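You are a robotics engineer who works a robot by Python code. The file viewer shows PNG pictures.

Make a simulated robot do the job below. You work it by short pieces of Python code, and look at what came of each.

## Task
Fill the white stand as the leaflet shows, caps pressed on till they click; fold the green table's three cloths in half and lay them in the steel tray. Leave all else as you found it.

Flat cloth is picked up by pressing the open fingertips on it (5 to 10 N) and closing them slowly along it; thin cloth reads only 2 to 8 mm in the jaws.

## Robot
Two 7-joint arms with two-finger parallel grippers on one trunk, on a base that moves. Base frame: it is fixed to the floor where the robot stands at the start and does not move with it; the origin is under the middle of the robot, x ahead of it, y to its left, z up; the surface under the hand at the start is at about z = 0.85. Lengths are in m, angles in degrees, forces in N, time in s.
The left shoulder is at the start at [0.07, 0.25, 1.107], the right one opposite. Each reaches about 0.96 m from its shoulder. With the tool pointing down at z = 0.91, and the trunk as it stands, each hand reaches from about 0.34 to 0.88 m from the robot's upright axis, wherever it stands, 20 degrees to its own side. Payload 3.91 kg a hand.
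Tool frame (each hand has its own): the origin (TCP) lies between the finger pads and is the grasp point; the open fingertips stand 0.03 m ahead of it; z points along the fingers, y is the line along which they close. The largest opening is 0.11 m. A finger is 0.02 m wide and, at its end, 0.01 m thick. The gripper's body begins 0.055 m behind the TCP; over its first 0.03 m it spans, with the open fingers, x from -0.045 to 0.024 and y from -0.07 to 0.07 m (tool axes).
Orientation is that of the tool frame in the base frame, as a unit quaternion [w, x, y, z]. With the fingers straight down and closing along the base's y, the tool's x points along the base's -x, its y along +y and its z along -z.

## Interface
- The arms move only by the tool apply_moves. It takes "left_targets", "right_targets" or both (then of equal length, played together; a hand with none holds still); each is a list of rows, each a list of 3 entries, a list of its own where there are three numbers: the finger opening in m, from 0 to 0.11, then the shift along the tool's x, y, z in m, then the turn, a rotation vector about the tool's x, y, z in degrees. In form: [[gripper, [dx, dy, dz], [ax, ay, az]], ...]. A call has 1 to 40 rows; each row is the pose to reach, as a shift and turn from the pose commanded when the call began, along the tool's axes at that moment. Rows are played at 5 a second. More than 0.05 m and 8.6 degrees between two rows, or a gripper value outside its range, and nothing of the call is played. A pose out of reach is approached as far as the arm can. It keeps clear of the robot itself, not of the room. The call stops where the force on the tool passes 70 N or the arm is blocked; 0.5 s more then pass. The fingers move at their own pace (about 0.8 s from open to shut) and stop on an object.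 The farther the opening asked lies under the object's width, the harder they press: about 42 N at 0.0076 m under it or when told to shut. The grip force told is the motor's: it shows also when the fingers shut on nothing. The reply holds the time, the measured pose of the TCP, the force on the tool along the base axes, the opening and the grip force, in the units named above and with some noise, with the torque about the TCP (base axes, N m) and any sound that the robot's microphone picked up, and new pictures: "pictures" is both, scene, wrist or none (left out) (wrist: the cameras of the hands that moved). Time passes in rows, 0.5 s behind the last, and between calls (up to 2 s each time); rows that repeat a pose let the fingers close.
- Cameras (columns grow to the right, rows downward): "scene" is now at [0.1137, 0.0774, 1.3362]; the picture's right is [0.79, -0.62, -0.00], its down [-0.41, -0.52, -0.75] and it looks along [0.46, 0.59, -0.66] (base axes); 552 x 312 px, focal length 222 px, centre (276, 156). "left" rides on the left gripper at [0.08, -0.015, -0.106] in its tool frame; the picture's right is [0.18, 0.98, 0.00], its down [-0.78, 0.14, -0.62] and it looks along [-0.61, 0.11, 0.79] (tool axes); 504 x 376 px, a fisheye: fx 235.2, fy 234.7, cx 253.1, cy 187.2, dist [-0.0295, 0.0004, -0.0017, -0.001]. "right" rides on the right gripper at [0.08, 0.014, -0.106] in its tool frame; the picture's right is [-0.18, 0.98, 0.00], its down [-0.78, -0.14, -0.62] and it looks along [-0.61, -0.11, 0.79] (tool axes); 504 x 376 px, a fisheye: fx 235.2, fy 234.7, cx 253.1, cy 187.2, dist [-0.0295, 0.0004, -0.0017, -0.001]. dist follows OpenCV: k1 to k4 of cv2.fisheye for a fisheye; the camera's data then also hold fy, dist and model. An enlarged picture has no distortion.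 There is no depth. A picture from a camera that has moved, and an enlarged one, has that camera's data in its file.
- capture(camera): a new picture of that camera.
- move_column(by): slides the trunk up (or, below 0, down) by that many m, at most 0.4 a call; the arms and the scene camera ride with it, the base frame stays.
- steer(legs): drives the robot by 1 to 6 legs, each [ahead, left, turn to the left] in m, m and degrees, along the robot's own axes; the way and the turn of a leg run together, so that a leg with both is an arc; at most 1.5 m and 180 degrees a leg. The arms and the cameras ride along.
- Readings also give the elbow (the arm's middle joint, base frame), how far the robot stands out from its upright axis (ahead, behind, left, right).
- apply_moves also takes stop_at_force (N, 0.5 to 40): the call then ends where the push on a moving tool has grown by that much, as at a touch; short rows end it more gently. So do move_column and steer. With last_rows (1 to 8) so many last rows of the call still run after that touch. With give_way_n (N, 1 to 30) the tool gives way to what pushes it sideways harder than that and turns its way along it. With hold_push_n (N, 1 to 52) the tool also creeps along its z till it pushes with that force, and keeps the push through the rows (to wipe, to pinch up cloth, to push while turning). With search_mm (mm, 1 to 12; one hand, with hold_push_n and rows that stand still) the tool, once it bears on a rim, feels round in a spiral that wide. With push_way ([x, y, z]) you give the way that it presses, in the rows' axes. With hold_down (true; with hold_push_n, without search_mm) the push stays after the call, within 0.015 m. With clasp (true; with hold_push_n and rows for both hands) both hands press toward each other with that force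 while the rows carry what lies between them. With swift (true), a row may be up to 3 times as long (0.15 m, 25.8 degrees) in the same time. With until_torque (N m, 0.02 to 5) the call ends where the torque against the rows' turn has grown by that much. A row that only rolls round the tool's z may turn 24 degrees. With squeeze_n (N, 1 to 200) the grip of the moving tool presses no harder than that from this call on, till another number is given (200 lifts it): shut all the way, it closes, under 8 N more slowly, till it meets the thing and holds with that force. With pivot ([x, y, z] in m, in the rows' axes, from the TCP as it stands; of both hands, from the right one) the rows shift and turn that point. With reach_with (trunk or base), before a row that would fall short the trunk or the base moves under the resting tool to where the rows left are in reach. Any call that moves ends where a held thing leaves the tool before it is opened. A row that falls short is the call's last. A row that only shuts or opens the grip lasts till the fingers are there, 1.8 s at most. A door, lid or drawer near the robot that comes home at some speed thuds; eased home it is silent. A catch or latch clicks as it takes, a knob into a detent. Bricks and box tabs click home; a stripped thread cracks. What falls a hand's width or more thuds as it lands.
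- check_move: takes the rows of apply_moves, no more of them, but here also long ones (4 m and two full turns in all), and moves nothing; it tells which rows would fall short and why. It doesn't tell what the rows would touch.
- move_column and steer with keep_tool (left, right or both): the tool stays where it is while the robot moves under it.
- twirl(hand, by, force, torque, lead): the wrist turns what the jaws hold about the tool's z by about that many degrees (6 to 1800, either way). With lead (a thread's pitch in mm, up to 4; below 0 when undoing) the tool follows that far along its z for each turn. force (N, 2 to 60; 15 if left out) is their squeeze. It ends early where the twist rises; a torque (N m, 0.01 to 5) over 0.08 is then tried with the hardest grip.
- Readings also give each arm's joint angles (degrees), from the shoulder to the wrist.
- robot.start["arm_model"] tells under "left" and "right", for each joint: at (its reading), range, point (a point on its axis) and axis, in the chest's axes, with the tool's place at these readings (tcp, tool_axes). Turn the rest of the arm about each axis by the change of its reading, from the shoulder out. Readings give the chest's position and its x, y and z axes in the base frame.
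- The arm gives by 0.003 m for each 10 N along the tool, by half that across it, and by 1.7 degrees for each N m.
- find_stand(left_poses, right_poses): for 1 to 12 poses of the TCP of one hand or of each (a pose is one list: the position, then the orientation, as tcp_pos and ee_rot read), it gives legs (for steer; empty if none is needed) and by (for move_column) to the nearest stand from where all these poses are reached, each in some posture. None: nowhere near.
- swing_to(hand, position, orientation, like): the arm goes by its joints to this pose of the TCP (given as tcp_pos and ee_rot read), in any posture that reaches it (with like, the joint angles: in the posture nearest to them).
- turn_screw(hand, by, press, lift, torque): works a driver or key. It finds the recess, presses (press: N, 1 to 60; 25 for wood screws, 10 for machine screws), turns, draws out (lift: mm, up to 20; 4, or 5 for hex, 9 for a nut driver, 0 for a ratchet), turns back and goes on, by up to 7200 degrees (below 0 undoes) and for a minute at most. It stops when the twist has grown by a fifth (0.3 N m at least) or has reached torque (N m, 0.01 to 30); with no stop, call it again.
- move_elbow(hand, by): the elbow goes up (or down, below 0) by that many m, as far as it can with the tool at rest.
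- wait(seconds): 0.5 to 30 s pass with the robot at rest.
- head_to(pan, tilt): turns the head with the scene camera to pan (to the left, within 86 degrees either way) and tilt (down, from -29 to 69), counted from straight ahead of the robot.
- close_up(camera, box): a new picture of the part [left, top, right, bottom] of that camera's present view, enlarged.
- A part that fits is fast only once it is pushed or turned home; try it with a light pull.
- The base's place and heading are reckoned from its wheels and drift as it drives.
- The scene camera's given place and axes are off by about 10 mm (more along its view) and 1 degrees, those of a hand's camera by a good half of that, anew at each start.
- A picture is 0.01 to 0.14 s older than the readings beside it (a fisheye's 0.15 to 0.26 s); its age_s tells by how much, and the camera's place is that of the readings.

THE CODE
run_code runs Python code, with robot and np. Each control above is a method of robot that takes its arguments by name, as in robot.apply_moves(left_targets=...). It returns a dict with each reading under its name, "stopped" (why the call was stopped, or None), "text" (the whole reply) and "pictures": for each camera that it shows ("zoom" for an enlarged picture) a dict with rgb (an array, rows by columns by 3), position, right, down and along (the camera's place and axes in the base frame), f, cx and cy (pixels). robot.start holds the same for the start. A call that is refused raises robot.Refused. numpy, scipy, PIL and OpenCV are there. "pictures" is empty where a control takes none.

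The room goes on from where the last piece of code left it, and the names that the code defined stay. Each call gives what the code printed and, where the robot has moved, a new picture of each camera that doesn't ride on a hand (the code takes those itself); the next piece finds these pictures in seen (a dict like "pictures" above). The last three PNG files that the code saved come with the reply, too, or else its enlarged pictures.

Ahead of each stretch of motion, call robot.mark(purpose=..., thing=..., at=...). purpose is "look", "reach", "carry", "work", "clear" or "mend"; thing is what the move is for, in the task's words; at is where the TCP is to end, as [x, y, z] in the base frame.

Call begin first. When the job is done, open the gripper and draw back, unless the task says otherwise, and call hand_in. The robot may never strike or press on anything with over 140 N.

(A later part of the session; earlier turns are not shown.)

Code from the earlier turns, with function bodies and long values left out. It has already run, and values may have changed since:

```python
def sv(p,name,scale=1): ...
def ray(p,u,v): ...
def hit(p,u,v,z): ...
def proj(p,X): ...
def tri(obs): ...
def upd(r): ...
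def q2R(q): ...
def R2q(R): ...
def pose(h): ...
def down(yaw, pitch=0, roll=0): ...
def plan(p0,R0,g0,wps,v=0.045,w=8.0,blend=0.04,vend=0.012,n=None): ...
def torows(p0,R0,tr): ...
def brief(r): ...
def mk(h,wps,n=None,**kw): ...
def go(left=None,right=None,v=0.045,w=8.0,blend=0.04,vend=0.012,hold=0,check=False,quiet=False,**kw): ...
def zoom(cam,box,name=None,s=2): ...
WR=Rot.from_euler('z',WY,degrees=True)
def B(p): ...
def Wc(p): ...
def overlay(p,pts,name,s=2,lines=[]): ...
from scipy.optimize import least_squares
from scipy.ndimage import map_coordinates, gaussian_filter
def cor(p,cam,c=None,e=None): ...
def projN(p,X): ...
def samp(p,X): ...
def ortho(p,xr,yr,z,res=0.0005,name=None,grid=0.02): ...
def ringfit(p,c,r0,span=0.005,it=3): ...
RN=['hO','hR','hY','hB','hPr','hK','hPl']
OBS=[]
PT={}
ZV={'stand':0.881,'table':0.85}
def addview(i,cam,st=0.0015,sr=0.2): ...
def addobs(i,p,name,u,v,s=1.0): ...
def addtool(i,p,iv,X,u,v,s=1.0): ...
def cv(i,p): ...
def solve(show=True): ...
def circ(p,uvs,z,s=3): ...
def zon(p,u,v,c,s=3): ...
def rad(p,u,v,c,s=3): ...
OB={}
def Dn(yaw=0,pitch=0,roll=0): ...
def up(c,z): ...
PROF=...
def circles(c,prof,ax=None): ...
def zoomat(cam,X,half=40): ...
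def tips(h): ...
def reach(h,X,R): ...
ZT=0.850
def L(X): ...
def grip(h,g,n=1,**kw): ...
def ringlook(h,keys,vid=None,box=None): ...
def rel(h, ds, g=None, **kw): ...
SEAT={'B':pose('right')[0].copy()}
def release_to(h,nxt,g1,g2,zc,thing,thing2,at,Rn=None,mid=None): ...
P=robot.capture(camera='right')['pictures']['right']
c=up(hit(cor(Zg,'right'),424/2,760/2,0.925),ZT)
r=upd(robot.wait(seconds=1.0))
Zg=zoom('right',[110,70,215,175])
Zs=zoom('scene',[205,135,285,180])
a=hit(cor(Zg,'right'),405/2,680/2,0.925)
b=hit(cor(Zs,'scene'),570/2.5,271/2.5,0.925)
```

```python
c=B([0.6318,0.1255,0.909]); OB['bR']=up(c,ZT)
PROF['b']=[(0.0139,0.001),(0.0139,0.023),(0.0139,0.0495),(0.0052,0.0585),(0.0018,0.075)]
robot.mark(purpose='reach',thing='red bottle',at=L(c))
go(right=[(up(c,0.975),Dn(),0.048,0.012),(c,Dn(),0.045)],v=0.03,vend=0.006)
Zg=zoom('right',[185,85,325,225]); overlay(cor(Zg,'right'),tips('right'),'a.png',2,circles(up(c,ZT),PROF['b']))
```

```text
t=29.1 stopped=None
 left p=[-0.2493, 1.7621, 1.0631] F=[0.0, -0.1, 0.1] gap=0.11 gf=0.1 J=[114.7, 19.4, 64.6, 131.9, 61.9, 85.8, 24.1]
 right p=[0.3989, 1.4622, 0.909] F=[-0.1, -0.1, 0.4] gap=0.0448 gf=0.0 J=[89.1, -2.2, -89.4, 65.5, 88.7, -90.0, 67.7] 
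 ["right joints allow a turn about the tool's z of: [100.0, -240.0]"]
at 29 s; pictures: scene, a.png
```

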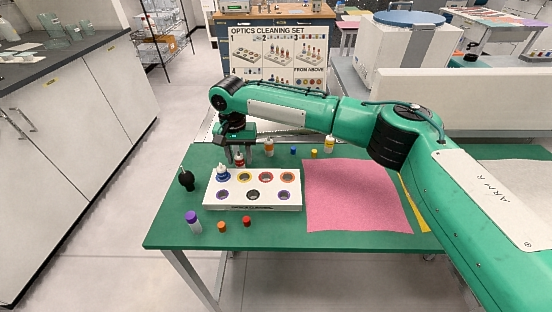

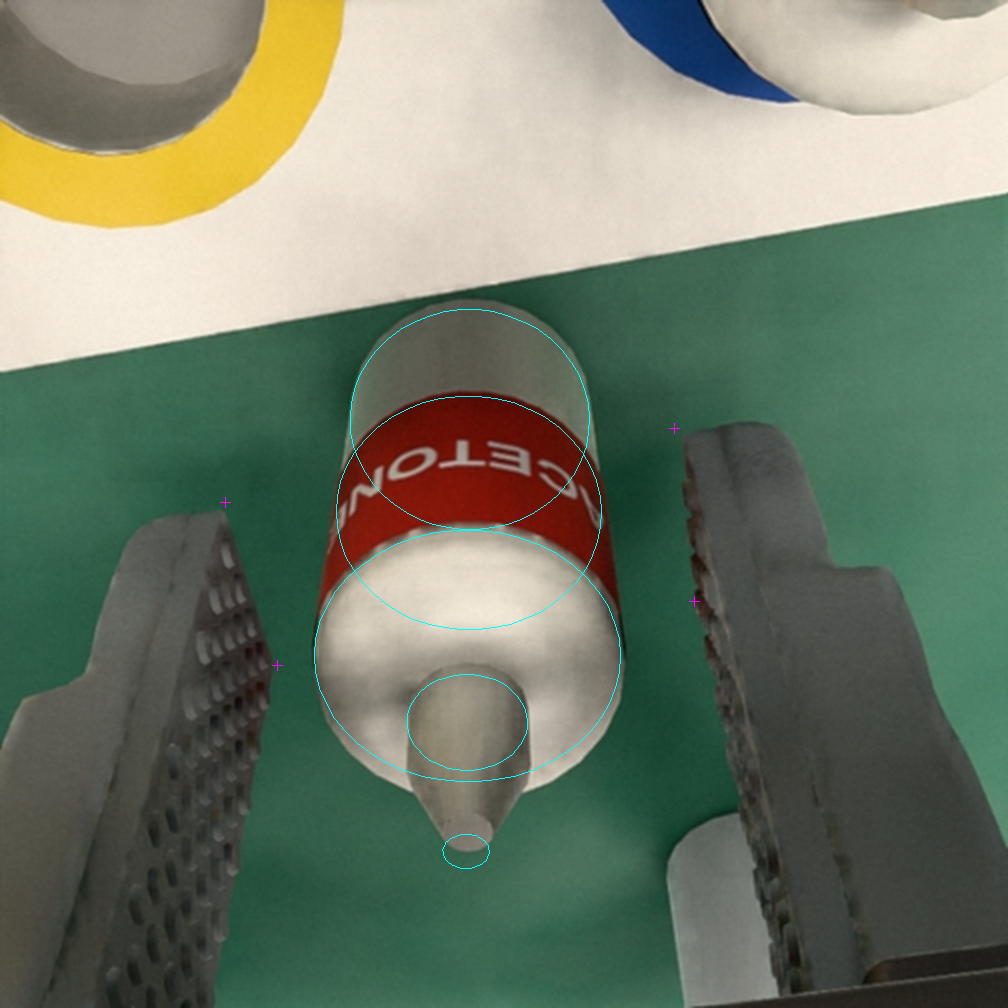

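```python
def arcfit(p,c,r0,half=70,span=0.003,it=3,freer=False,full=False):
    c=np.array(c,float)
    for k in range(it):
        d=p['position']-c; a0=np.arctan2(d[1],d[0])
        a=a0+np.radians(np.linspace(-half,half,60)); rr=np.arange(r0-span,r0+span,0.00005)
        Pp=c+np.stack([np.cos(a)[:,None]*rr,np.sin(a)[:,None]*rr,0*a[:,None]*rr],-1)
        s=gaussian_filter(np.nan_to_num(samp(p,Pp)),(0.7,3,0),mode='nearest'); g=np.linalg.norm(np.gradient(s,axis=1),axis=-1)
        j=g.argmax(1); ok=(j>1)&(j<len(rr)-2); E=Pp[np.arange(len(a)),j][ok,:2]
        if freer:
            f=least_squares(lambda x:np.hypot(*(E-x[:2]).T)-x[2],[c[0],c[1],r0],loss='cauchy',f_scale=0.0002); r0=f.x[2]
        else: f=least_squares(lambda x:np.hypot(*(E-x[:2]).T)-r0,c[:2],loss='cauchy',f_scale=0.0002)
        c[:2]=f.x[:2]; span=max(0.001,span*0.55)
    return c,r0,int((abs(f.fun)<0.0003).sum())
def inhand(h,off,hgt,r0,name=None,prof='b',**kw):
    p_,R_=pose(h); z=zoom(h,[185,85,325,225]); q=cor(z,h)
    b=p_+R_.apply(off); f=arcfit(q,b+[0,0,hgt],r0,**kw); b2=f[0]-[0,0,hgt]
    o=R_.inv().apply(b2-p_); print('inhand',o*1000,f[1:])
    if name: overlay(q,[],name,2,circles(b2,PROF[prof]))
    return o
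r=grip('right',0.0,squeeze_n=18)
pg,Rg=pose('right'); OFF=inhand('right',Rg.inv().apply(up(c,ZT)-pg),0.023,0.0139)
h=PT['hR']; tgt=up(h,0.951)-Dn().apply([OFF[0],OFF[1],0])
robot.mark(purpose='carry',thing='red bottle',at=L(up(tgt,0.918)))
r=go(right=[(up(pg,0.968),Dn(),0,0.02),(up(tgt,0.968),Dn(),0,0.015),(tgt,Dn(),0)],v=0.035,vend=0.006)
def standlook(h,keys,vid=None):
    # local estimate of the stand: shift and height that make the ring pattern fit
    o=ringlook(h,keys,vid); ks=[k for k in o if o[k][2]>=45]
    cp=cor(robot.capture(camera=h)['pictures'][h],h)['position']
    M=np.array([o[k][0][:2] for k in ks]); Q=np.array([PT[k][:2] for k in ks])
    def f(x):
        M2=cp[:2]+(M-cp[:2])*x[3]; Rz=np.array([[np.cos(x[2]),-np.sin(x[2])],[np.sin(x[2]),np.cos(x[2])]])
        return np.r_[(M2-((Q-Q.mean(0))@Rz.T+Q.mean(0)+x[:2])).ravel()/0.0002,(x[3]-1)/0.02,x[2]/0.05]
    s=least_squares(f,[0,0,0,1]); x=s.x; Rz=np.array([[np.cos(x[2]),-np.sin(x[2])],[np.sin(x[2]),np.cos(x[2])]])
    z=cp[2]+(ZV['stand']-cp[2])*x[3]
    out={k:np.r_[(PT[k][:2]-Q.mean(0))@Rz.T+Q.mean(0)+x[:2],z] for k in RN}
    print('stand shift',WR.inv().apply([x[0],x[1],0])[:2]*1000,'turn',np.degrees(x[2]),'z',z,'res',np.abs(s.fun[:-2]).max()*0.2)
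    return out
H=standlook('right',['hO','hR','hY','hPr','hK','hPl'],'R6')
OFF=inhand('right',OFF,0.023,0.0139)
p_,R_=pose('right'); bb=p_+R_.apply(OFF); d=WR.inv().apply(H['hR']-bb); print('d',d)
Zh=zoom('right',[185,60,325,200]); overlay(cor(Zh,'right'),[],'a.png',2,circles(bb,PROF['b'])+circles(H['hR'],[(0.0212,0),(0.0148,0)]))
```

```text
t=30.5 stopped=None
 left p=[-0.2493, 1.762, 1.0631] F=[0.0, 0.0, 0.1] gap=0.11 gf=0.0 J=[114.7, 19.4, 64.6, 131.9, 61.9, 85.8, 24.1]
 right p=[0.3983, 1.4626, 0.9091] F=[0.0, -0.3, 0.5] gap=0.0272 gf=16.0 J=[89.1, -2.4, -89.4, 65.4, 88.6, -90.2, 67.8] 
 ["right joints allow a turn about the tool's z of: [100.0, -240.0]"]
inhand [-0.572   0.0566 59.1012] (0.0139, 59)
t=32.4 stopped=None
 left p=[-0.2493, 1.7623, 1.0631] F=[0.0, -0.2, 0.0] gap=0.11 gf=0.1 J=[114.8, 19.4, 64.4, 131.7, 61.7, 86.0, 24.2]
 right p=[0.3611, 1.369, 0.9509] F=[-0.2, -0.1, -0.2] gap=0.0269 gf=15.8 J=[92.2, 12.4, -87.2, 89.2, 91.8, -93.0, 76.9] 
 ["right joints allow a turn about the tool's z of: [90.0, -240.0]"]
hO [ 0.5734 -0.0144  0.8797] d [-0.2008  1.8277] [ 0.0213 90.      0.    ]
hR [0.5732 0.045  0.8797] d [-0.3671  1.4948] [ 0.0212 59.      0.    ]
hY [0.5731 0.1046 0.8797] d [-0.282   1.2468] [ 0.0213 90.      0.    ]
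hPr [ 0.5118 -0.0046  0.8797] d [-0.0584  1.8454] [ 0.0168 90.      0.    ]
hK [0.5117 0.0748 0.8797] d [0.011  1.5161] [ 0.0178 90.      0.    ]
hPl [0.5116 0.1542 0.8797] d [-0.035  1.177] [ 0.0168 90.      0.    ]
stand shift [0.0447 1.5226] turn -0.015652685706244496 z 0.8789392760110529 res 0.098723991646954
inhand [-0.1823 -0.4171 59.0989] (0.0139, 60)
d [ 0.0001  0.0016 -0.0129]
at 32 s; pictures: scene, a.png
```

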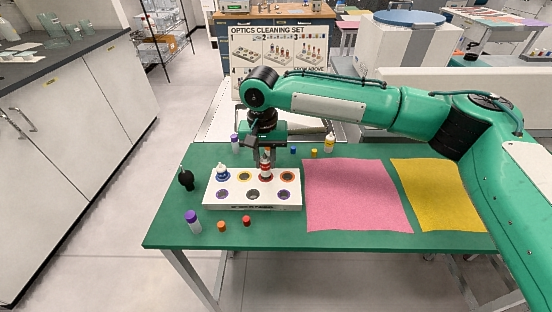

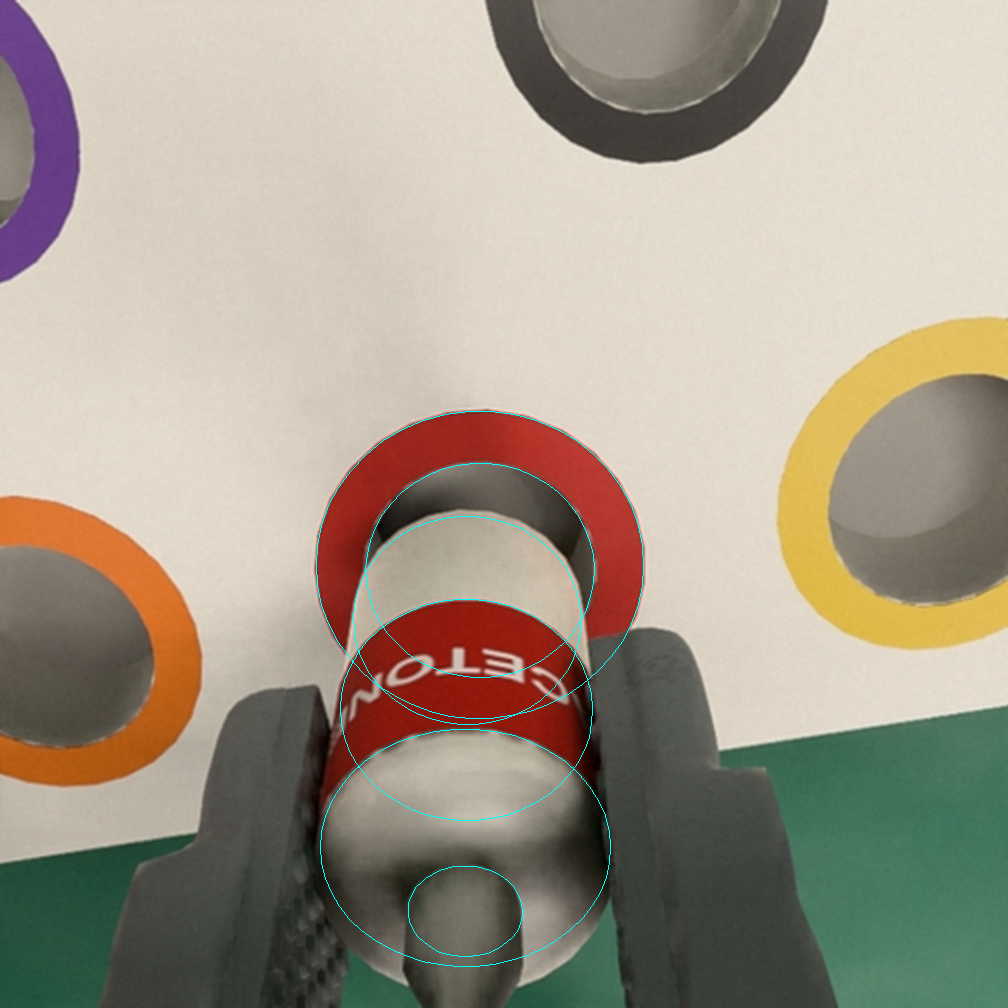

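```python
def sink(h,d,depth,F=4,step=0.004):
    zs=list(np.arange(step,depth,step))+[depth]
    return rel(h,[[d[0],d[1],-z] for z in zs],stop_at_force=F)
r=sink('right',d+[0.0002,0,0],0.039)
Zh=zoom('right',[185,60,325,200],'a.png',1.5)
```

```text
t=34.9 stopped=stopped in row 10 (right hand): the force on the tool changed by as much as was asked; the commanded pose now lies on the row's line, as far along as the tool got
 left p=[-0.2492, 1.7621, 1.0631] F=[0.1, -0.1, -0.2] gap=0.11 gf=0.0 J=[114.8, 19.3, 64.1, 131.6, 61.5, 86.1, 24.2]
 right p=[0.3611, 1.3698, 0.917] F=[0.1, 0.0, 0.2] gap=0.0269 gf=15.9 J=[90.3, 12.4, -89.6, 89.2, 90.0, -90.2, 76.9] 
 ["right joints allow a turn about the tool's z of: [90.0, -240.0]", "stopped in row 10 (right hand): the force on the tool changed by as much as was asked; the commanded pose now lies on the row's line, as far along as the tool got"]
 W [0.5732 0.0446 0.917 ]
at 35 s; pictures: scene, a.png
```

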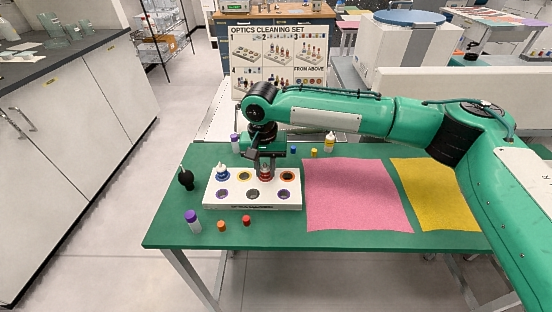

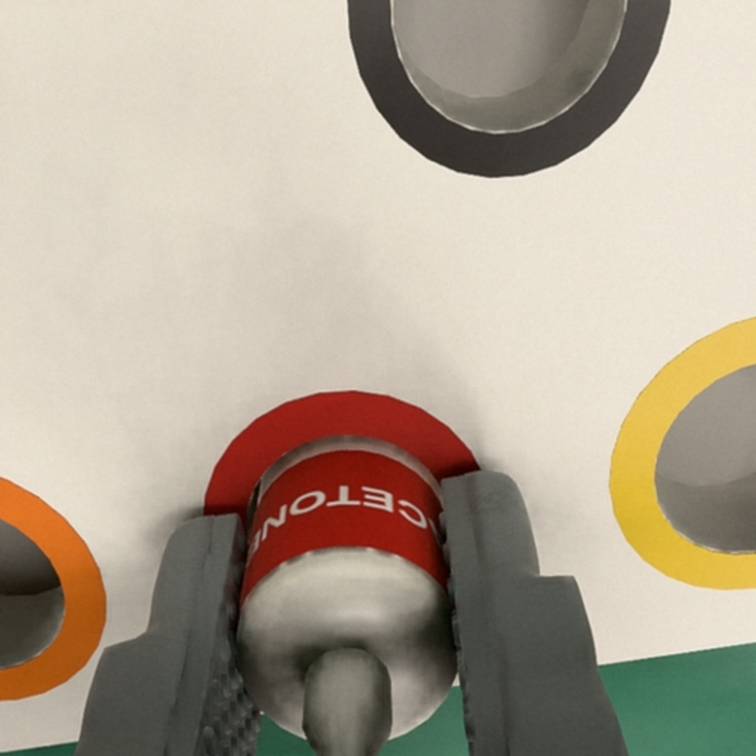

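```python
SEAT['R']=pose('right')[0].copy()
c=OB['bO']
r=release_to('right',up(c,0.975),0.04,0.048,0.995,'red bottle','orange bottle',up(c,0.909))
def above(h,c,prof,hgt,r0,name='a.png',**kw):
    z=zoom(h,[195,75,315,195]); q=cor(z,h); f=arcfit(q,np.array(c)+[0,0,hgt],r0,span=0.004,it=4,**kw); c2=f[0]-[0,0,hgt]
    print('found',Wc(c2),'d',WR.inv().apply(c2-c)*1000,f[1:]); overlay(q,[],name,1.5,circles(c2,PROF[prof])); return c2
c2=above('right',c,'b',0.023,0.0139)
```

```text
t=37.4 stopped=None
 left p=[-0.2493, 1.7621, 1.0631] F=[-0.1, 0.0, 0.0] gap=0.11 gf=0.1 J=[114.9, 19.4, 64.0, 131.6, 61.4, 86.1, 24.2]
 right p=[0.4865, 1.3968, 0.9748] F=[-0.3, -0.2, 0.0] gap=0.047 gf=0.0 J=[94.0, 3.5, -86.4, 58.3, 91.5, -95.2, 55.3] 
 ["right joints allow a turn about the tool's z of: [120.0, -220.0]"]
found [0.7027 0.0422 0.85  ] d [1.6002 1.9649 0.    ] (0.0139, 54)
at 37 s; pictures: scene, a.png
```

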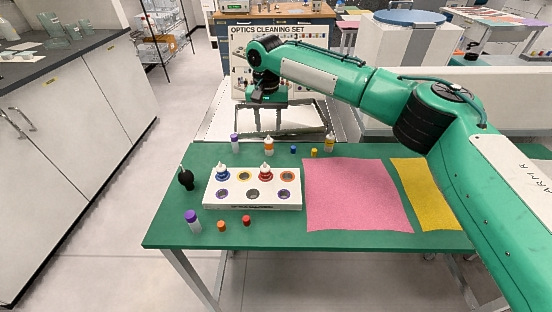

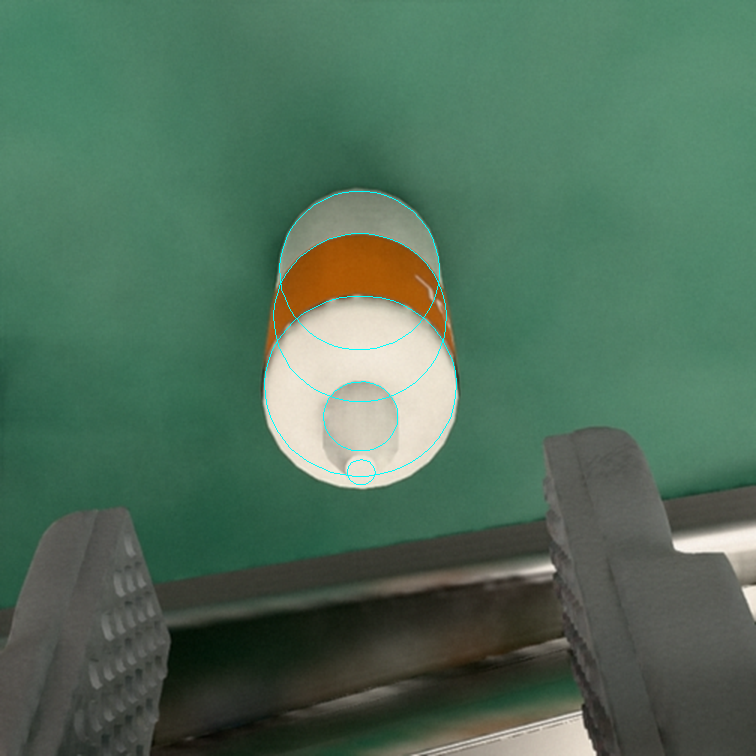

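```python
def pick_bottle(c2,name):
    c=up(c2,0.909)
    robot.mark(purpose='reach',thing=name,at=L(c))
    go(right=[(up(c,0.95),Dn(),0.048,0.01),(c,Dn(),0.045)],v=0.028,vend=0.006,quiet=True)
    r=grip('right',0.0,squeeze_n=18)
    assert 0.025<r['right_finger_gap']<0.029
    pg,Rg=pose('right'); return pg,inhand('right',Rg.inv().apply(up(c,ZT)-pg),0.023,0.0139)
def hover(key,keys,vid,off):
    H=standlook('right',keys,vid); off=inhand('right',off,0.023,0.0139)
    p_,R_=pose('right'); bb=p_+R_.apply(off); d=WR.inv().apply(H[key]-bb); print('d',d)
    Zh=zoom('right',[185,60,325,200]); overlay(cor(Zh,'right'),[],'a.png',1.5,circles(bb,PROF['b'])+circles(H[key],[(0.0212,0),(0.0148,0)]))
    return H,d
pg,OFF=pick_bottle(c2,'orange bottle')
tgt=up(H['hO'],0.951)-Dn().apply([OFF[0],OFF[1],0])
robot.mark(purpose='carry',thing='orange bottle',at=L(up(tgt,0.917)))
r=go(right=[(up(pg,0.968),Dn(),0,0.025),(up(tgt,0.968),Dn(),0,0.015),(tgt,Dn(),0)],v=0.035,vend=0.006)
H,d=hover('hO',['hO','hY','hPr','hK','hPl'],'R7',OFF)
```

```text
t=39.9 stopped=None
 left p=[-0.2493, 1.7619, 1.0632] F=[0.0, -0.1, 0.1] gap=0.11 gf=0.0 J=[114.9, 19.4, 64.2, 131.7, 61.6, 86.0, 24.2]
 right p=[0.4875, 1.3983, 0.9091] F=[-0.2, -0.2, 0.1] gap=0.0269 gf=16.2 J=[89.3, 3.7, -89.0, 58.8, 88.9, -90.1, 55.4] 
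 ["right joints allow a turn about the tool's z of: [110.0, -220.0]"]
inhand [-0.3125 -0.186  59.0993] (0.0139, 55)
t=41.9 stopped=None
 left p=[-0.2491, 1.7624, 1.063] F=[0.2, 0.0, -0.2] gap=0.11 gf=0.0 J=[114.8, 19.4, 64.2, 131.6, 61.5, 86.1, 24.3]
 right p=[0.375, 1.3128, 0.9505] F=[0.0, -0.1, -0.3] gap=0.0269 gf=15.9 J=[92.7, 20.2, -87.7, 94.9, 92.3, -93.1, 74.8] 
 ["right joints allow a turn about the tool's z of: [100.0, -240.0]"]
hO [ 0.5721 -0.0153  0.8797] d [-1.4555  0.9208] [ 0.0209 62.      0.    ]
hY [0.5718 0.1015 0.8797] d [-1.5406 -1.7847] [ 0.0209 90.      0.    ]
hPr [ 0.5117 -0.0057  0.8797] d [-0.1559  0.8256] [ 0.0165 90.      0.    ]
hK [0.5115 0.0723 0.8797] d [-0.1733 -0.9501] [ 0.0175 90.      0.    ]
hPl [0.5114 0.1502 0.8797] d [-0.175  -2.7791] [ 0.0165 90.      0.    ]
stand shift [0.2345 0.5805] turn -0.0008910060514660017 z 0.8757215427873213 res 0.10686696292605546
inhand [-0.2058 -0.1743 59.0989] (0.0139, 59)
d [ 0.0005 -0.0011 -0.0157]
at 42 s; pictures: scene, a.png
```

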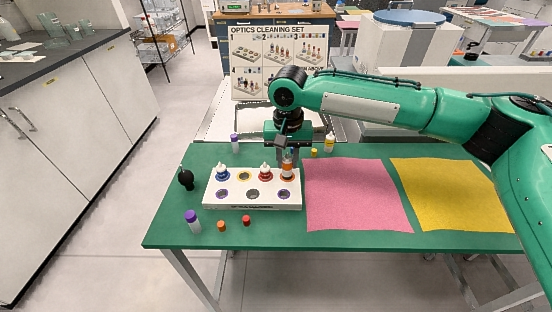

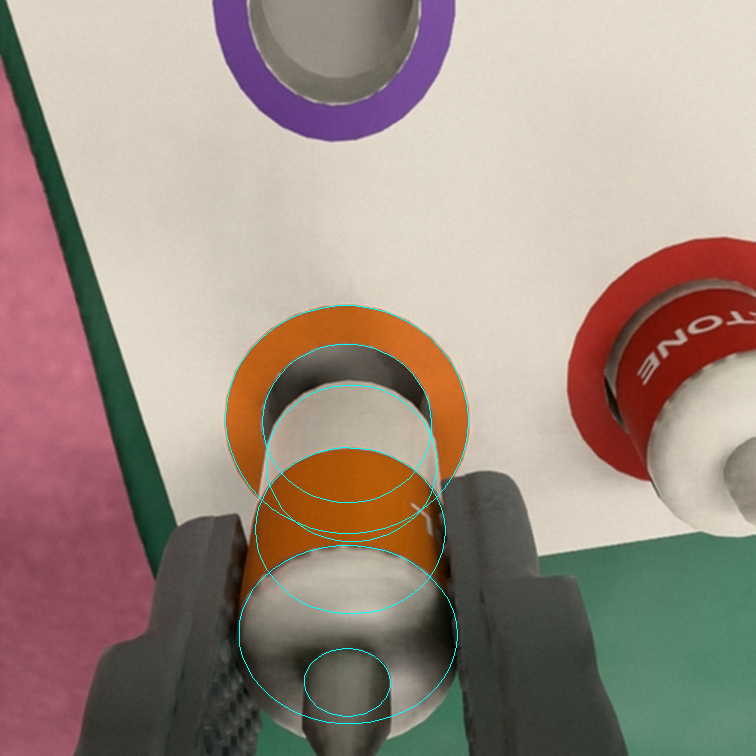

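```python
OBS[:]=[o for o in OBS if o[0]!='R7']
H,d=hover('hO',['hO','hY','hPr','hK','hPl'],'R7',OFF)
r0=robot.capture(camera='right'); print(r0['text'], r0['taken'], r0['pictures']['right']['age_s'])
```

```text
hO [ 0.5721 -0.0153  0.8797] d [-1.4515  0.9271] [ 0.0209 62.      0.    ]
hY [0.5718 0.1016 0.8797] d [-1.5428 -1.7826] [ 0.0209 90.      0.    ]
hPr [ 0.5117 -0.0057  0.8797] d [-0.1604  0.8217] [ 0.0165 90.      0.    ]
hK [0.5115 0.0723 0.8797] d [-0.1732 -0.949 ] [ 0.0175 90.      0.    ]
hPl [0.5114 0.1502 0.8797] d [-0.1711 -2.7831] [ 0.0165 90.      0.    ]
stand shift [0.2355 0.5818] turn -0.00041925366403897644 z 0.8757186073583842 res 0.10516364827428681
inhand [-0.2051 -0.1756 59.0989] (0.0139, 59)
d [ 0.0005 -0.0011 -0.0157]
taken  0.185
at 42 s; pictures: a.png
```

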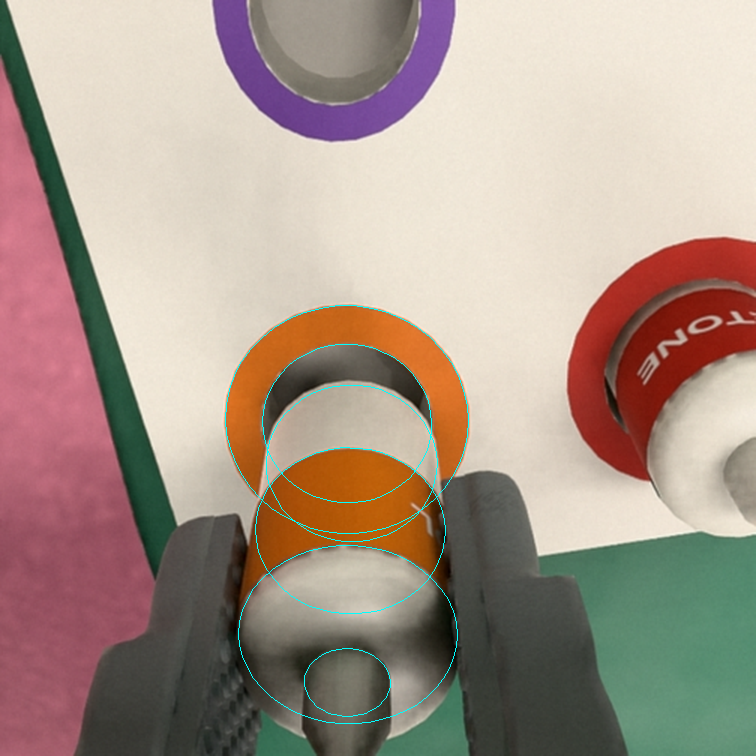

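```python
r=upd(robot.wait(seconds=0.5))
OBS[:]=[o for o in OBS if o[0]!='R7']
H,d=hover('hO',['hO','hY','hPr','hK','hPl'],'R7',OFF); print(Wc(pose('right')[0]))
```

```text
hO [ 0.5736 -0.0157  0.8797] d [0.0306 0.5294] [ 0.0214 62.      0.0001]
hY [0.5733 0.1036 0.8797] d [-0.1374  0.2567] [ 0.0213 90.      0.    ]
hPr [ 0.5119 -0.0059  0.8797] d [-0.0088  0.6014] [ 0.0168 90.      0.    ]
hK [0.5117 0.0737 0.8797] d [-0.0343  0.4295] [ 0.0178 90.      0.    ]
hPl [0.5116 0.1532 0.8797] d [-0.0366  0.2117] [ 0.0168 90.      0.    ]
stand shift [0.0427 0.5204] turn 0.022066580357038425 z 0.8793373632873448 res 0.114665063540631
inhand [-0.1399 -0.0141 59.098 ] (0.0139, 60)
d [ 0.0005 -0.0009 -0.0124]
[ 0.5728 -0.0145  0.9508]
at 42 s; pictures: scene, a.png
```

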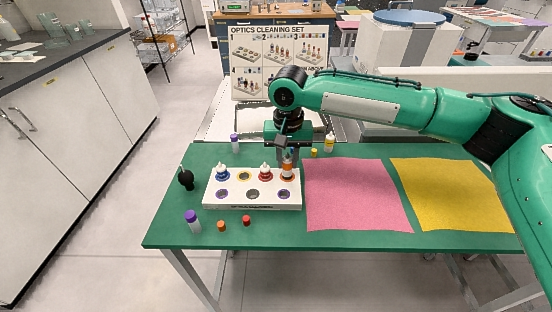

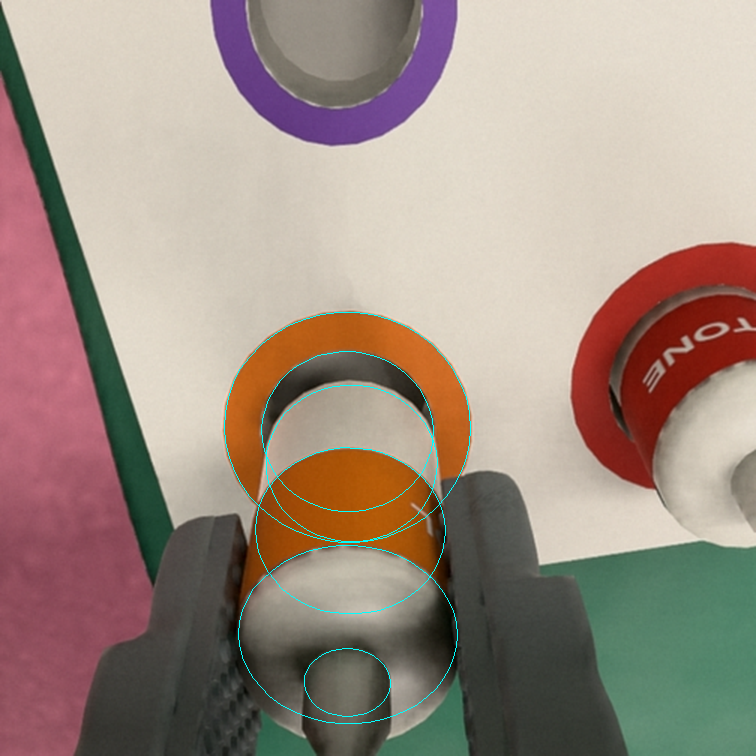

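```python
r=sink('right',d+[0.0002,0,0],0.039)
assert pose('right')[0][2]<0.9195
SEAT['O']=pose('right')[0].copy()
c=OB['bY']
r=release_to('right',up(c,0.975),0.038,0.048,0.995,'orange bottle','yellow bottle',up(c,0.909))
c2=above('right',c,'b',0.023,0.0139)
```

```text
t=44.9 stopped=stopped in row 10 (right hand): the force on the tool changed by as much as was asked; the commanded pose now lies on the row's line, as far along as the tool got
 left p=[-0.2492, 1.7621, 1.0631] F=[0.0, -0.1, 0.0] gap=0.11 gf=0.1 J=[114.8, 19.4, 64.2, 131.6, 61.5, 86.1, 24.3]
 right p=[0.3763, 1.3114, 0.9168] F=[0.1, -0.1, 0.3] gap=0.0269 gf=15.9 J=[89.8, 20.4, -88.9, 95.1, 89.5, -91.1, 74.7] 
 ["right joints allow a turn about the tool's z of: [90.0, -240.0]", "stopped in row 10 (right hand): the force on the tool changed by as much as was asked; the commanded pose now lies on the row's line, as far along as the tool got"]
 W [ 0.5738 -0.0158  0.9168]
t=47.9 stopped=None
 left p=[-0.2493, 1.7618, 1.0633] F=[0.1, -0.1, 0.1] gap=0.11 gf=0.0 J=[114.9, 19.4, 64.2, 131.6, 61.5, 86.1, 24.2]
 right p=[0.5507, 1.2127, 0.9751] F=[-0.1, -0.2, 0.1] gap=0.047 gf=0.1 J=[93.2, 25.3, -85.5, 70.1, 90.5, -96.3, 44.8] 
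 ["right joints allow a turn about the tool's z of: [120.0, -210.0]"]
found [ 0.72   -0.1533  0.85  ] d [1.2029 0.6713 0.    ] (0.0139, 52)
at 48 s; pictures: scene, a.png
```

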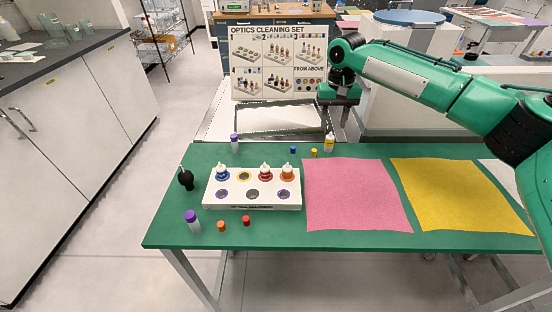

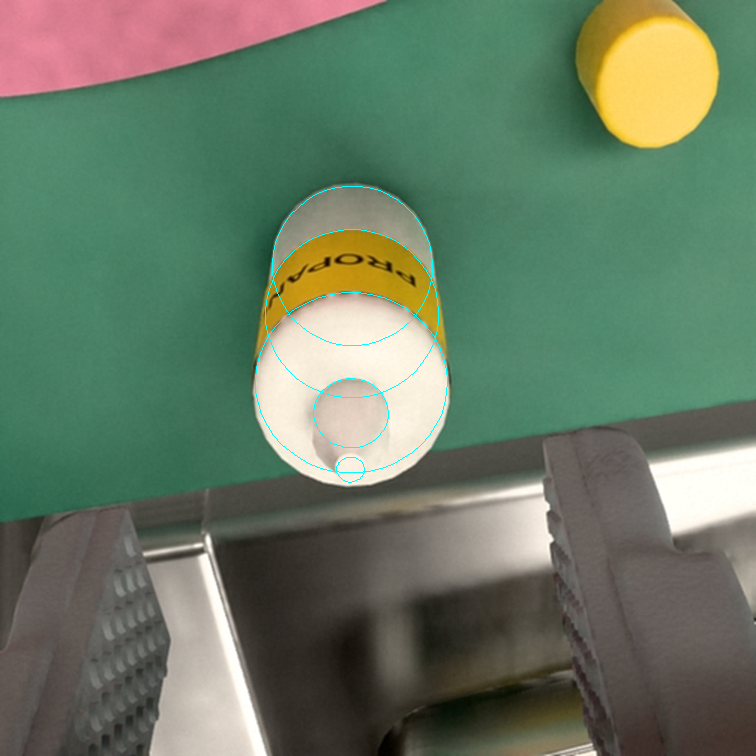

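```python
PTray1=robot.capture(camera='right')['pictures']['right']; ZTray1=zoom('right',[250,120,504,310])
pg,OFF=pick_bottle(c2,'yellow bottle')
tgt=up(H['hY'],0.951)-Dn().apply([OFF[0],OFF[1],0])
robot.mark(purpose='carry',thing='yellow bottle',at=L(up(tgt,0.917)))
r=go(right=[(up(pg,1.012),Dn(),0,0.05),(up(tgt,1.012),Dn(),0,0.022),(up(tgt,0.962),Dn(),0,0),(tgt,Dn(),0)],v=0.04,vend=0.004)
H,d=hover('hY',['hY','hPr','hK','hPl'],None,OFF)
```

```text
t=50.6 stopped=None
 left p=[-0.2493, 1.7617, 1.0634] F=[0.0, -0.2, -0.1] gap=0.11 gf=0.0 J=[115.1, 19.3, 63.4, 131.2, 60.9, 86.6, 24.4]
 right p=[0.5515, 1.2135, 0.9089] F=[0.2, 0.0, 0.0] gap=0.0269 gf=15.8 J=[89.6, 25.6, -88.7, 70.7, 89.1, -90.6, 45.5] 
 ["right joints allow a turn about the tool's z of: [120.0, -210.0]"]
inhand [-0.2546 -0.0581 58.9015] (0.0139, 55)
t=53.7 stopped=None
 left p=[-0.2494, 1.7622, 1.0631] F=[-0.1, 0.0, 0.0] gap=0.11 gf=0.1 J=[115.2, 19.2, 63.2, 131.2, 60.7, 86.7, 24.4]
 right p=[0.3461, 1.4276, 0.9523] F=[-0.1, -0.1, -0.5] gap=0.0269 gf=15.6 J=[93.5, 3.8, -87.5, 81.2, 93.1, -93.2, 77.5] 
 ["right joints allow a turn about the tool's z of: [90.0, -240.0]"]
hY [0.5729 0.1042 0.8797] d [-0.458   0.8998] [ 0.0213 59.      0.    ]
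hPr [ 0.5117 -0.005   0.8797] d [-0.1467  1.4627] [ 0.0168 90.      0.    ]
hK [0.5115 0.0743 0.8797] d [-0.2004  1.0692] [ 0.0178 90.      0.    ]
hPl [0.5113 0.1537 0.8797] d [-0.2741  0.7089] [ 0.0168 90.      0.    ]
stand shift [-0.1203  0.8591] turn 0.026767844880503218 z 0.878845324364035 res 0.048383104952642864
inhand [-0.3106 -0.2624 58.901 ] (0.0139, 60)
d [ 0.0007  0.0002 -0.0146]
at 54 s; pictures: scene, a.png
```

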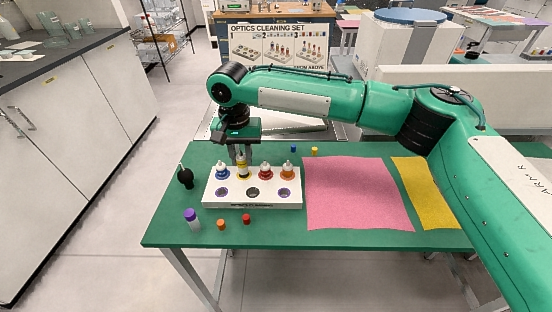

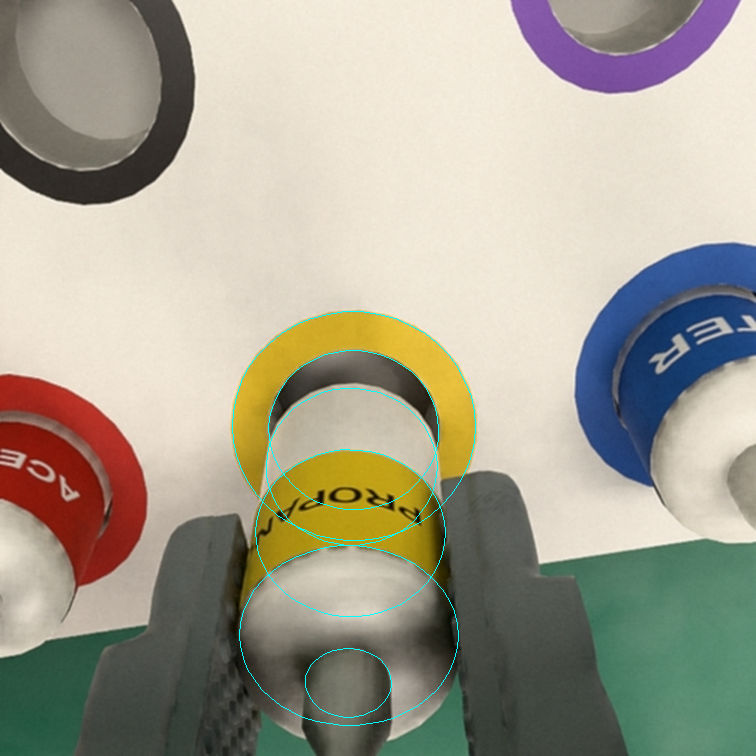

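```python
r=sink('right',d+[0.0001,0,0],0.040)
assert pose('right')[0][2]<0.9195
SEAT['Y']=pose('right')[0].copy()
c=OB['cR']
r=release_to('right',up(c,0.93),0.037,0.037,0.992,'yellow bottle','red cap',up(c,0.887),mid=[(B([0.50,0.092,0.985]),Dn(),0.037,0.04)])
PROF['c']=[(0.0088,0.0),(0.0088,0.0212)]
def capfind(h,c,name='a.png',box=[195,75,315,195]):
    z=zoom(h,box); q=cor(z,h)
    # far half of the top's outline against the table
    c=np.array(c,float); cc=c+[0,0,0.0208]; span=0.004; r0=0.0088
    for k in range(4):
        dd=cc-q['position']; a0=np.arctan2(dd[1],dd[0]); a=a0+np.radians(np.linspace(-85,85,60)); rr=np.arange(r0-span,r0+span,0.00005)
        Pp=cc+np.stack([np.cos(a)[:,None]*rr,np.sin(a)[:,None]*rr,0*a[:,None]*rr],-1)
        s=gaussian_filter(np.nan_to_num(samp(q,Pp)),(0.7,3,0),mode='nearest'); g=np.linalg.norm(np.gradient(s,axis=1),axis=-1)
        j=g.argmax(1); ok=(j>1)&(j<len(rr)-2); E=Pp[np.arange(len(a)),j][ok,:2]
        f=least_squares(lambda x:np.hypot(*(E-x[:2]).T)-r0,cc[:2],loss='cauchy',f_scale=0.0002); cc[:2]=f.x; span=max(0.001,span*0.55)
    c2=up(cc,c[2]); print('cap',Wc(c2),'d',WR.inv().apply(c2-c)*1000,int((abs(f.fun)<0.0003).sum()))
    overlay(q,[],name,1.5,circles(c2,PROF['c'])); return c2
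c2=capfind('right',c)
Zs=zoom('scene',[180,135,330,220],'b.png',2)
```

```text
t=56.4 stopped=stopped in row 10 (right hand): the force on the tool changed by as much as was asked; the commanded pose now lies on the row's line, as far along as the tool got
 left p=[-0.2492, 1.7621, 1.0632] F=[0.2, -0.1, -0.2] gap=0.11 gf=0.1 J=[115.1, 19.2, 63.3, 131.3, 60.8, 86.6, 24.4]
 right p=[0.3471, 1.4273, 0.917] F=[0.0, 0.1, 0.5] gap=0.0269 gf=16.5 J=[90.5, 3.9, -89.0, 81.4, 90.4, -91.1, 77.4] 
 ["right joints allow a turn about the tool's z of: [90.0, -240.0]", "stopped in row 10 (right hand): the force on the tool changed by as much as was asked; the commanded pose now lies on the row's line, as far along as the tool got"]
 W [0.5735 0.1037 0.917 ]
t=58.8 stopped=None
 left p=[-0.2492, 1.7621, 1.0632] F=[0.1, 0.0, 0.2] gap=0.11 gf=0.1 J=[115.1, 19.1, 63.2, 131.2, 60.7, 86.7, 24.5]
 right p=[0.2273, 1.3762, 0.9299] F=[-0.1, -0.2, 0.3] gap=0.037 gf=0.0 J=[91.1, 8.8, -87.4, 106.0, 91.7, -91.9, 97.7] 
 ["right joints allow a turn about the tool's z of: [70.0, -260.0]"]
cap [0.4441 0.0842 0.85  ] d [-1.3732  1.5449  0.    ] 60
at 59 s; pictures: scene, a.png, b.png
```

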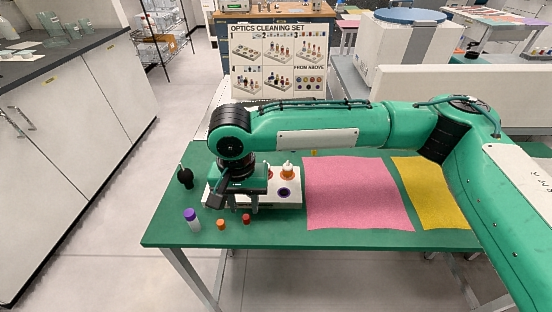

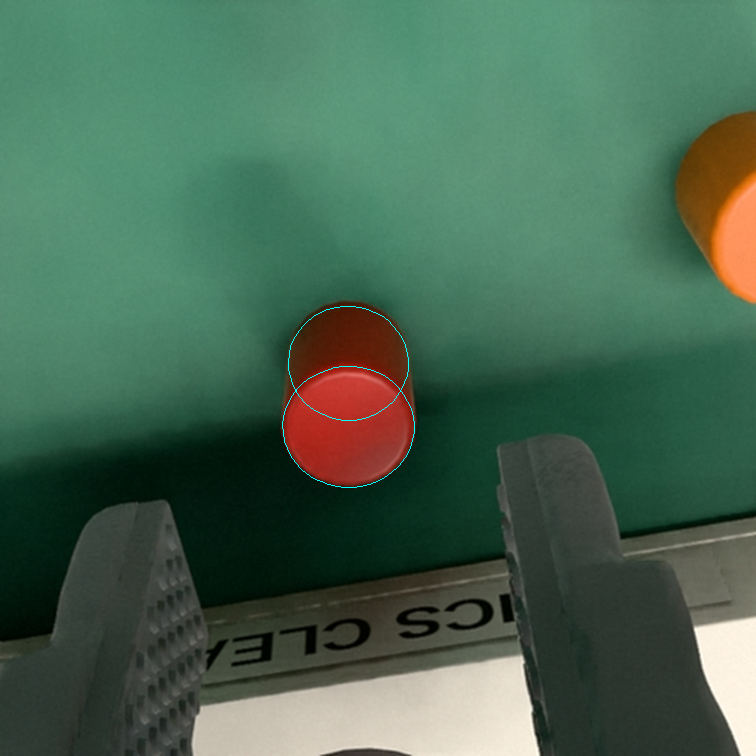

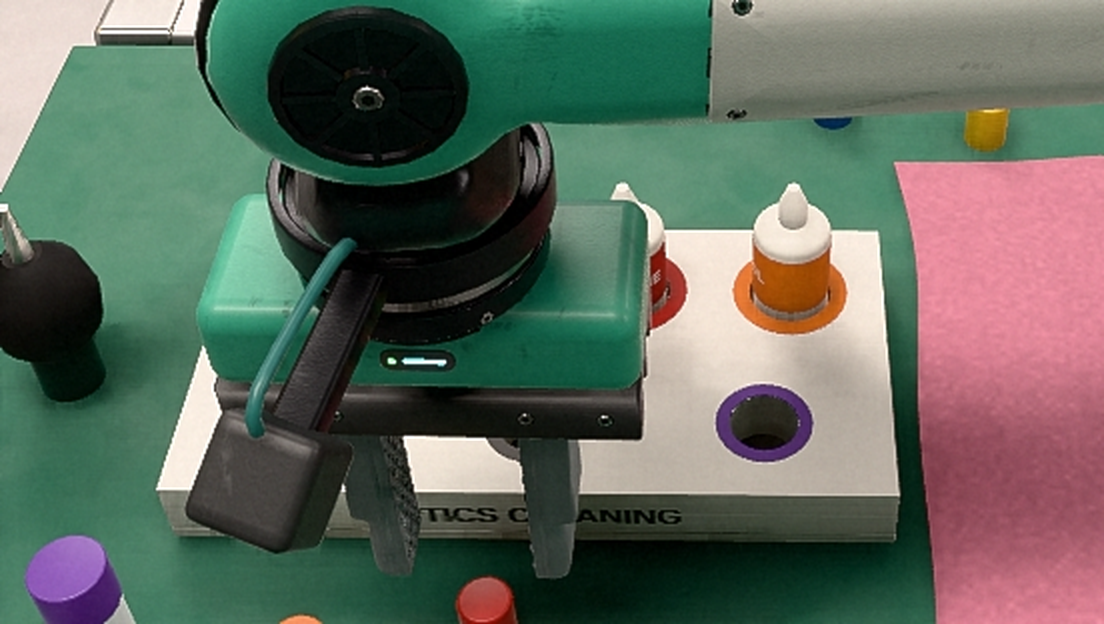

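```python
def pick_cap(c2,name):
    c=up(c2,0.887)
    robot.mark(purpose='reach',thing=name,at=L(c))
    go(right=[(up(c,0.912),Dn(),0.035,0.008),(c,Dn(),0.032)],v=0.025,vend=0.005,quiet=True)
    r=grip('right',0.0,squeeze_n=40)
    assert 0.013<r['right_finger_gap']<0.019
    pg,Rg=pose('right'); return pg,Rg.inv().apply(up(c,ZT)-pg)
pg,OFF=pick_cap(c2+WR.apply([0.0004,0,0]),'red cap'); print(OFF)
tgt=up(SEAT['R'],0.978)
robot.mark(purpose='carry',thing='red cap',at=L(up(tgt,0.953)))
r=go(right=[(up(pg,0.995),Dn(),0,0.06),(up(tgt,0.995),Dn(),0,0.012),(up(tgt,0.984),Dn(),0,0),(tgt,Dn(),0)],v=0.04,vend=0.003)
H=standlook('right',['hPr','hK','hPl'],None)
Zh=zoom('right',[205,95,305,195]); p_,R_=pose('right'); bb=p_+R_.apply(OFF)
overlay(cor(Zh,'right'),[],'a.png',2.5,circles(bb,PROF['c'])+circles(H['hR']-[0,0,0.0215],PROF['b'][2:]))
```

```text
t=60.7 stopped=None
 left p=[-0.2493, 1.7621, 1.0632] F=[0.0, -0.1, 0.0] gap=0.11 gf=0.2 J=[115.0, 19.2, 63.5, 131.3, 60.9, 86.5, 24.4]
 right p=[0.2267, 1.3768, 0.8869] F=[0.0, -0.1, 0.1] gap=0.0168 gf=41.4 J=[88.3, 8.4, -91.4, 105.9, 87.5, -89.2, 97.5] 
 ["right joints allow a turn about the tool's z of: [70.0, -260.0]"]
[0.0001 0.0005 0.0369]
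t=62.7 stopped=None
 left p=[-0.2494, 1.7621, 1.0632] F=[0.0, 0.0, -0.1] gap=0.11 gf=0.2 J=[115.1, 19.2, 63.2, 131.2, 60.7, 86.7, 24.5]
 right p=[0.3621, 1.3696, 0.9774] F=[0.1, -0.1, 0.2] gap=0.0168 gf=42.2 J=[94.3, 11.9, -84.9, 87.8, 94.1, -96.0, 76.2] 
 ["right joints allow a turn about the tool's z of: [90.0, -240.0]"]
hPr [ 0.512  -0.0051  0.8797] d [0.1649 1.3792] [ 0.0167 90.      0.    ]
hK [0.5118 0.0736 0.8797] d [0.1227 0.3897] [ 0.0176 90.      0.    ]
hPl [0.5117 0.1524 0.8797] d [ 0.0904 -0.6556] [ 0.0167 90.      0.    ]
stand shift [0.3207 0.5524] turn 0.028218189006407376 z 0.8770780011761006 res 0.01726033279525474
at 63 s; pictures: scene, a.png
```

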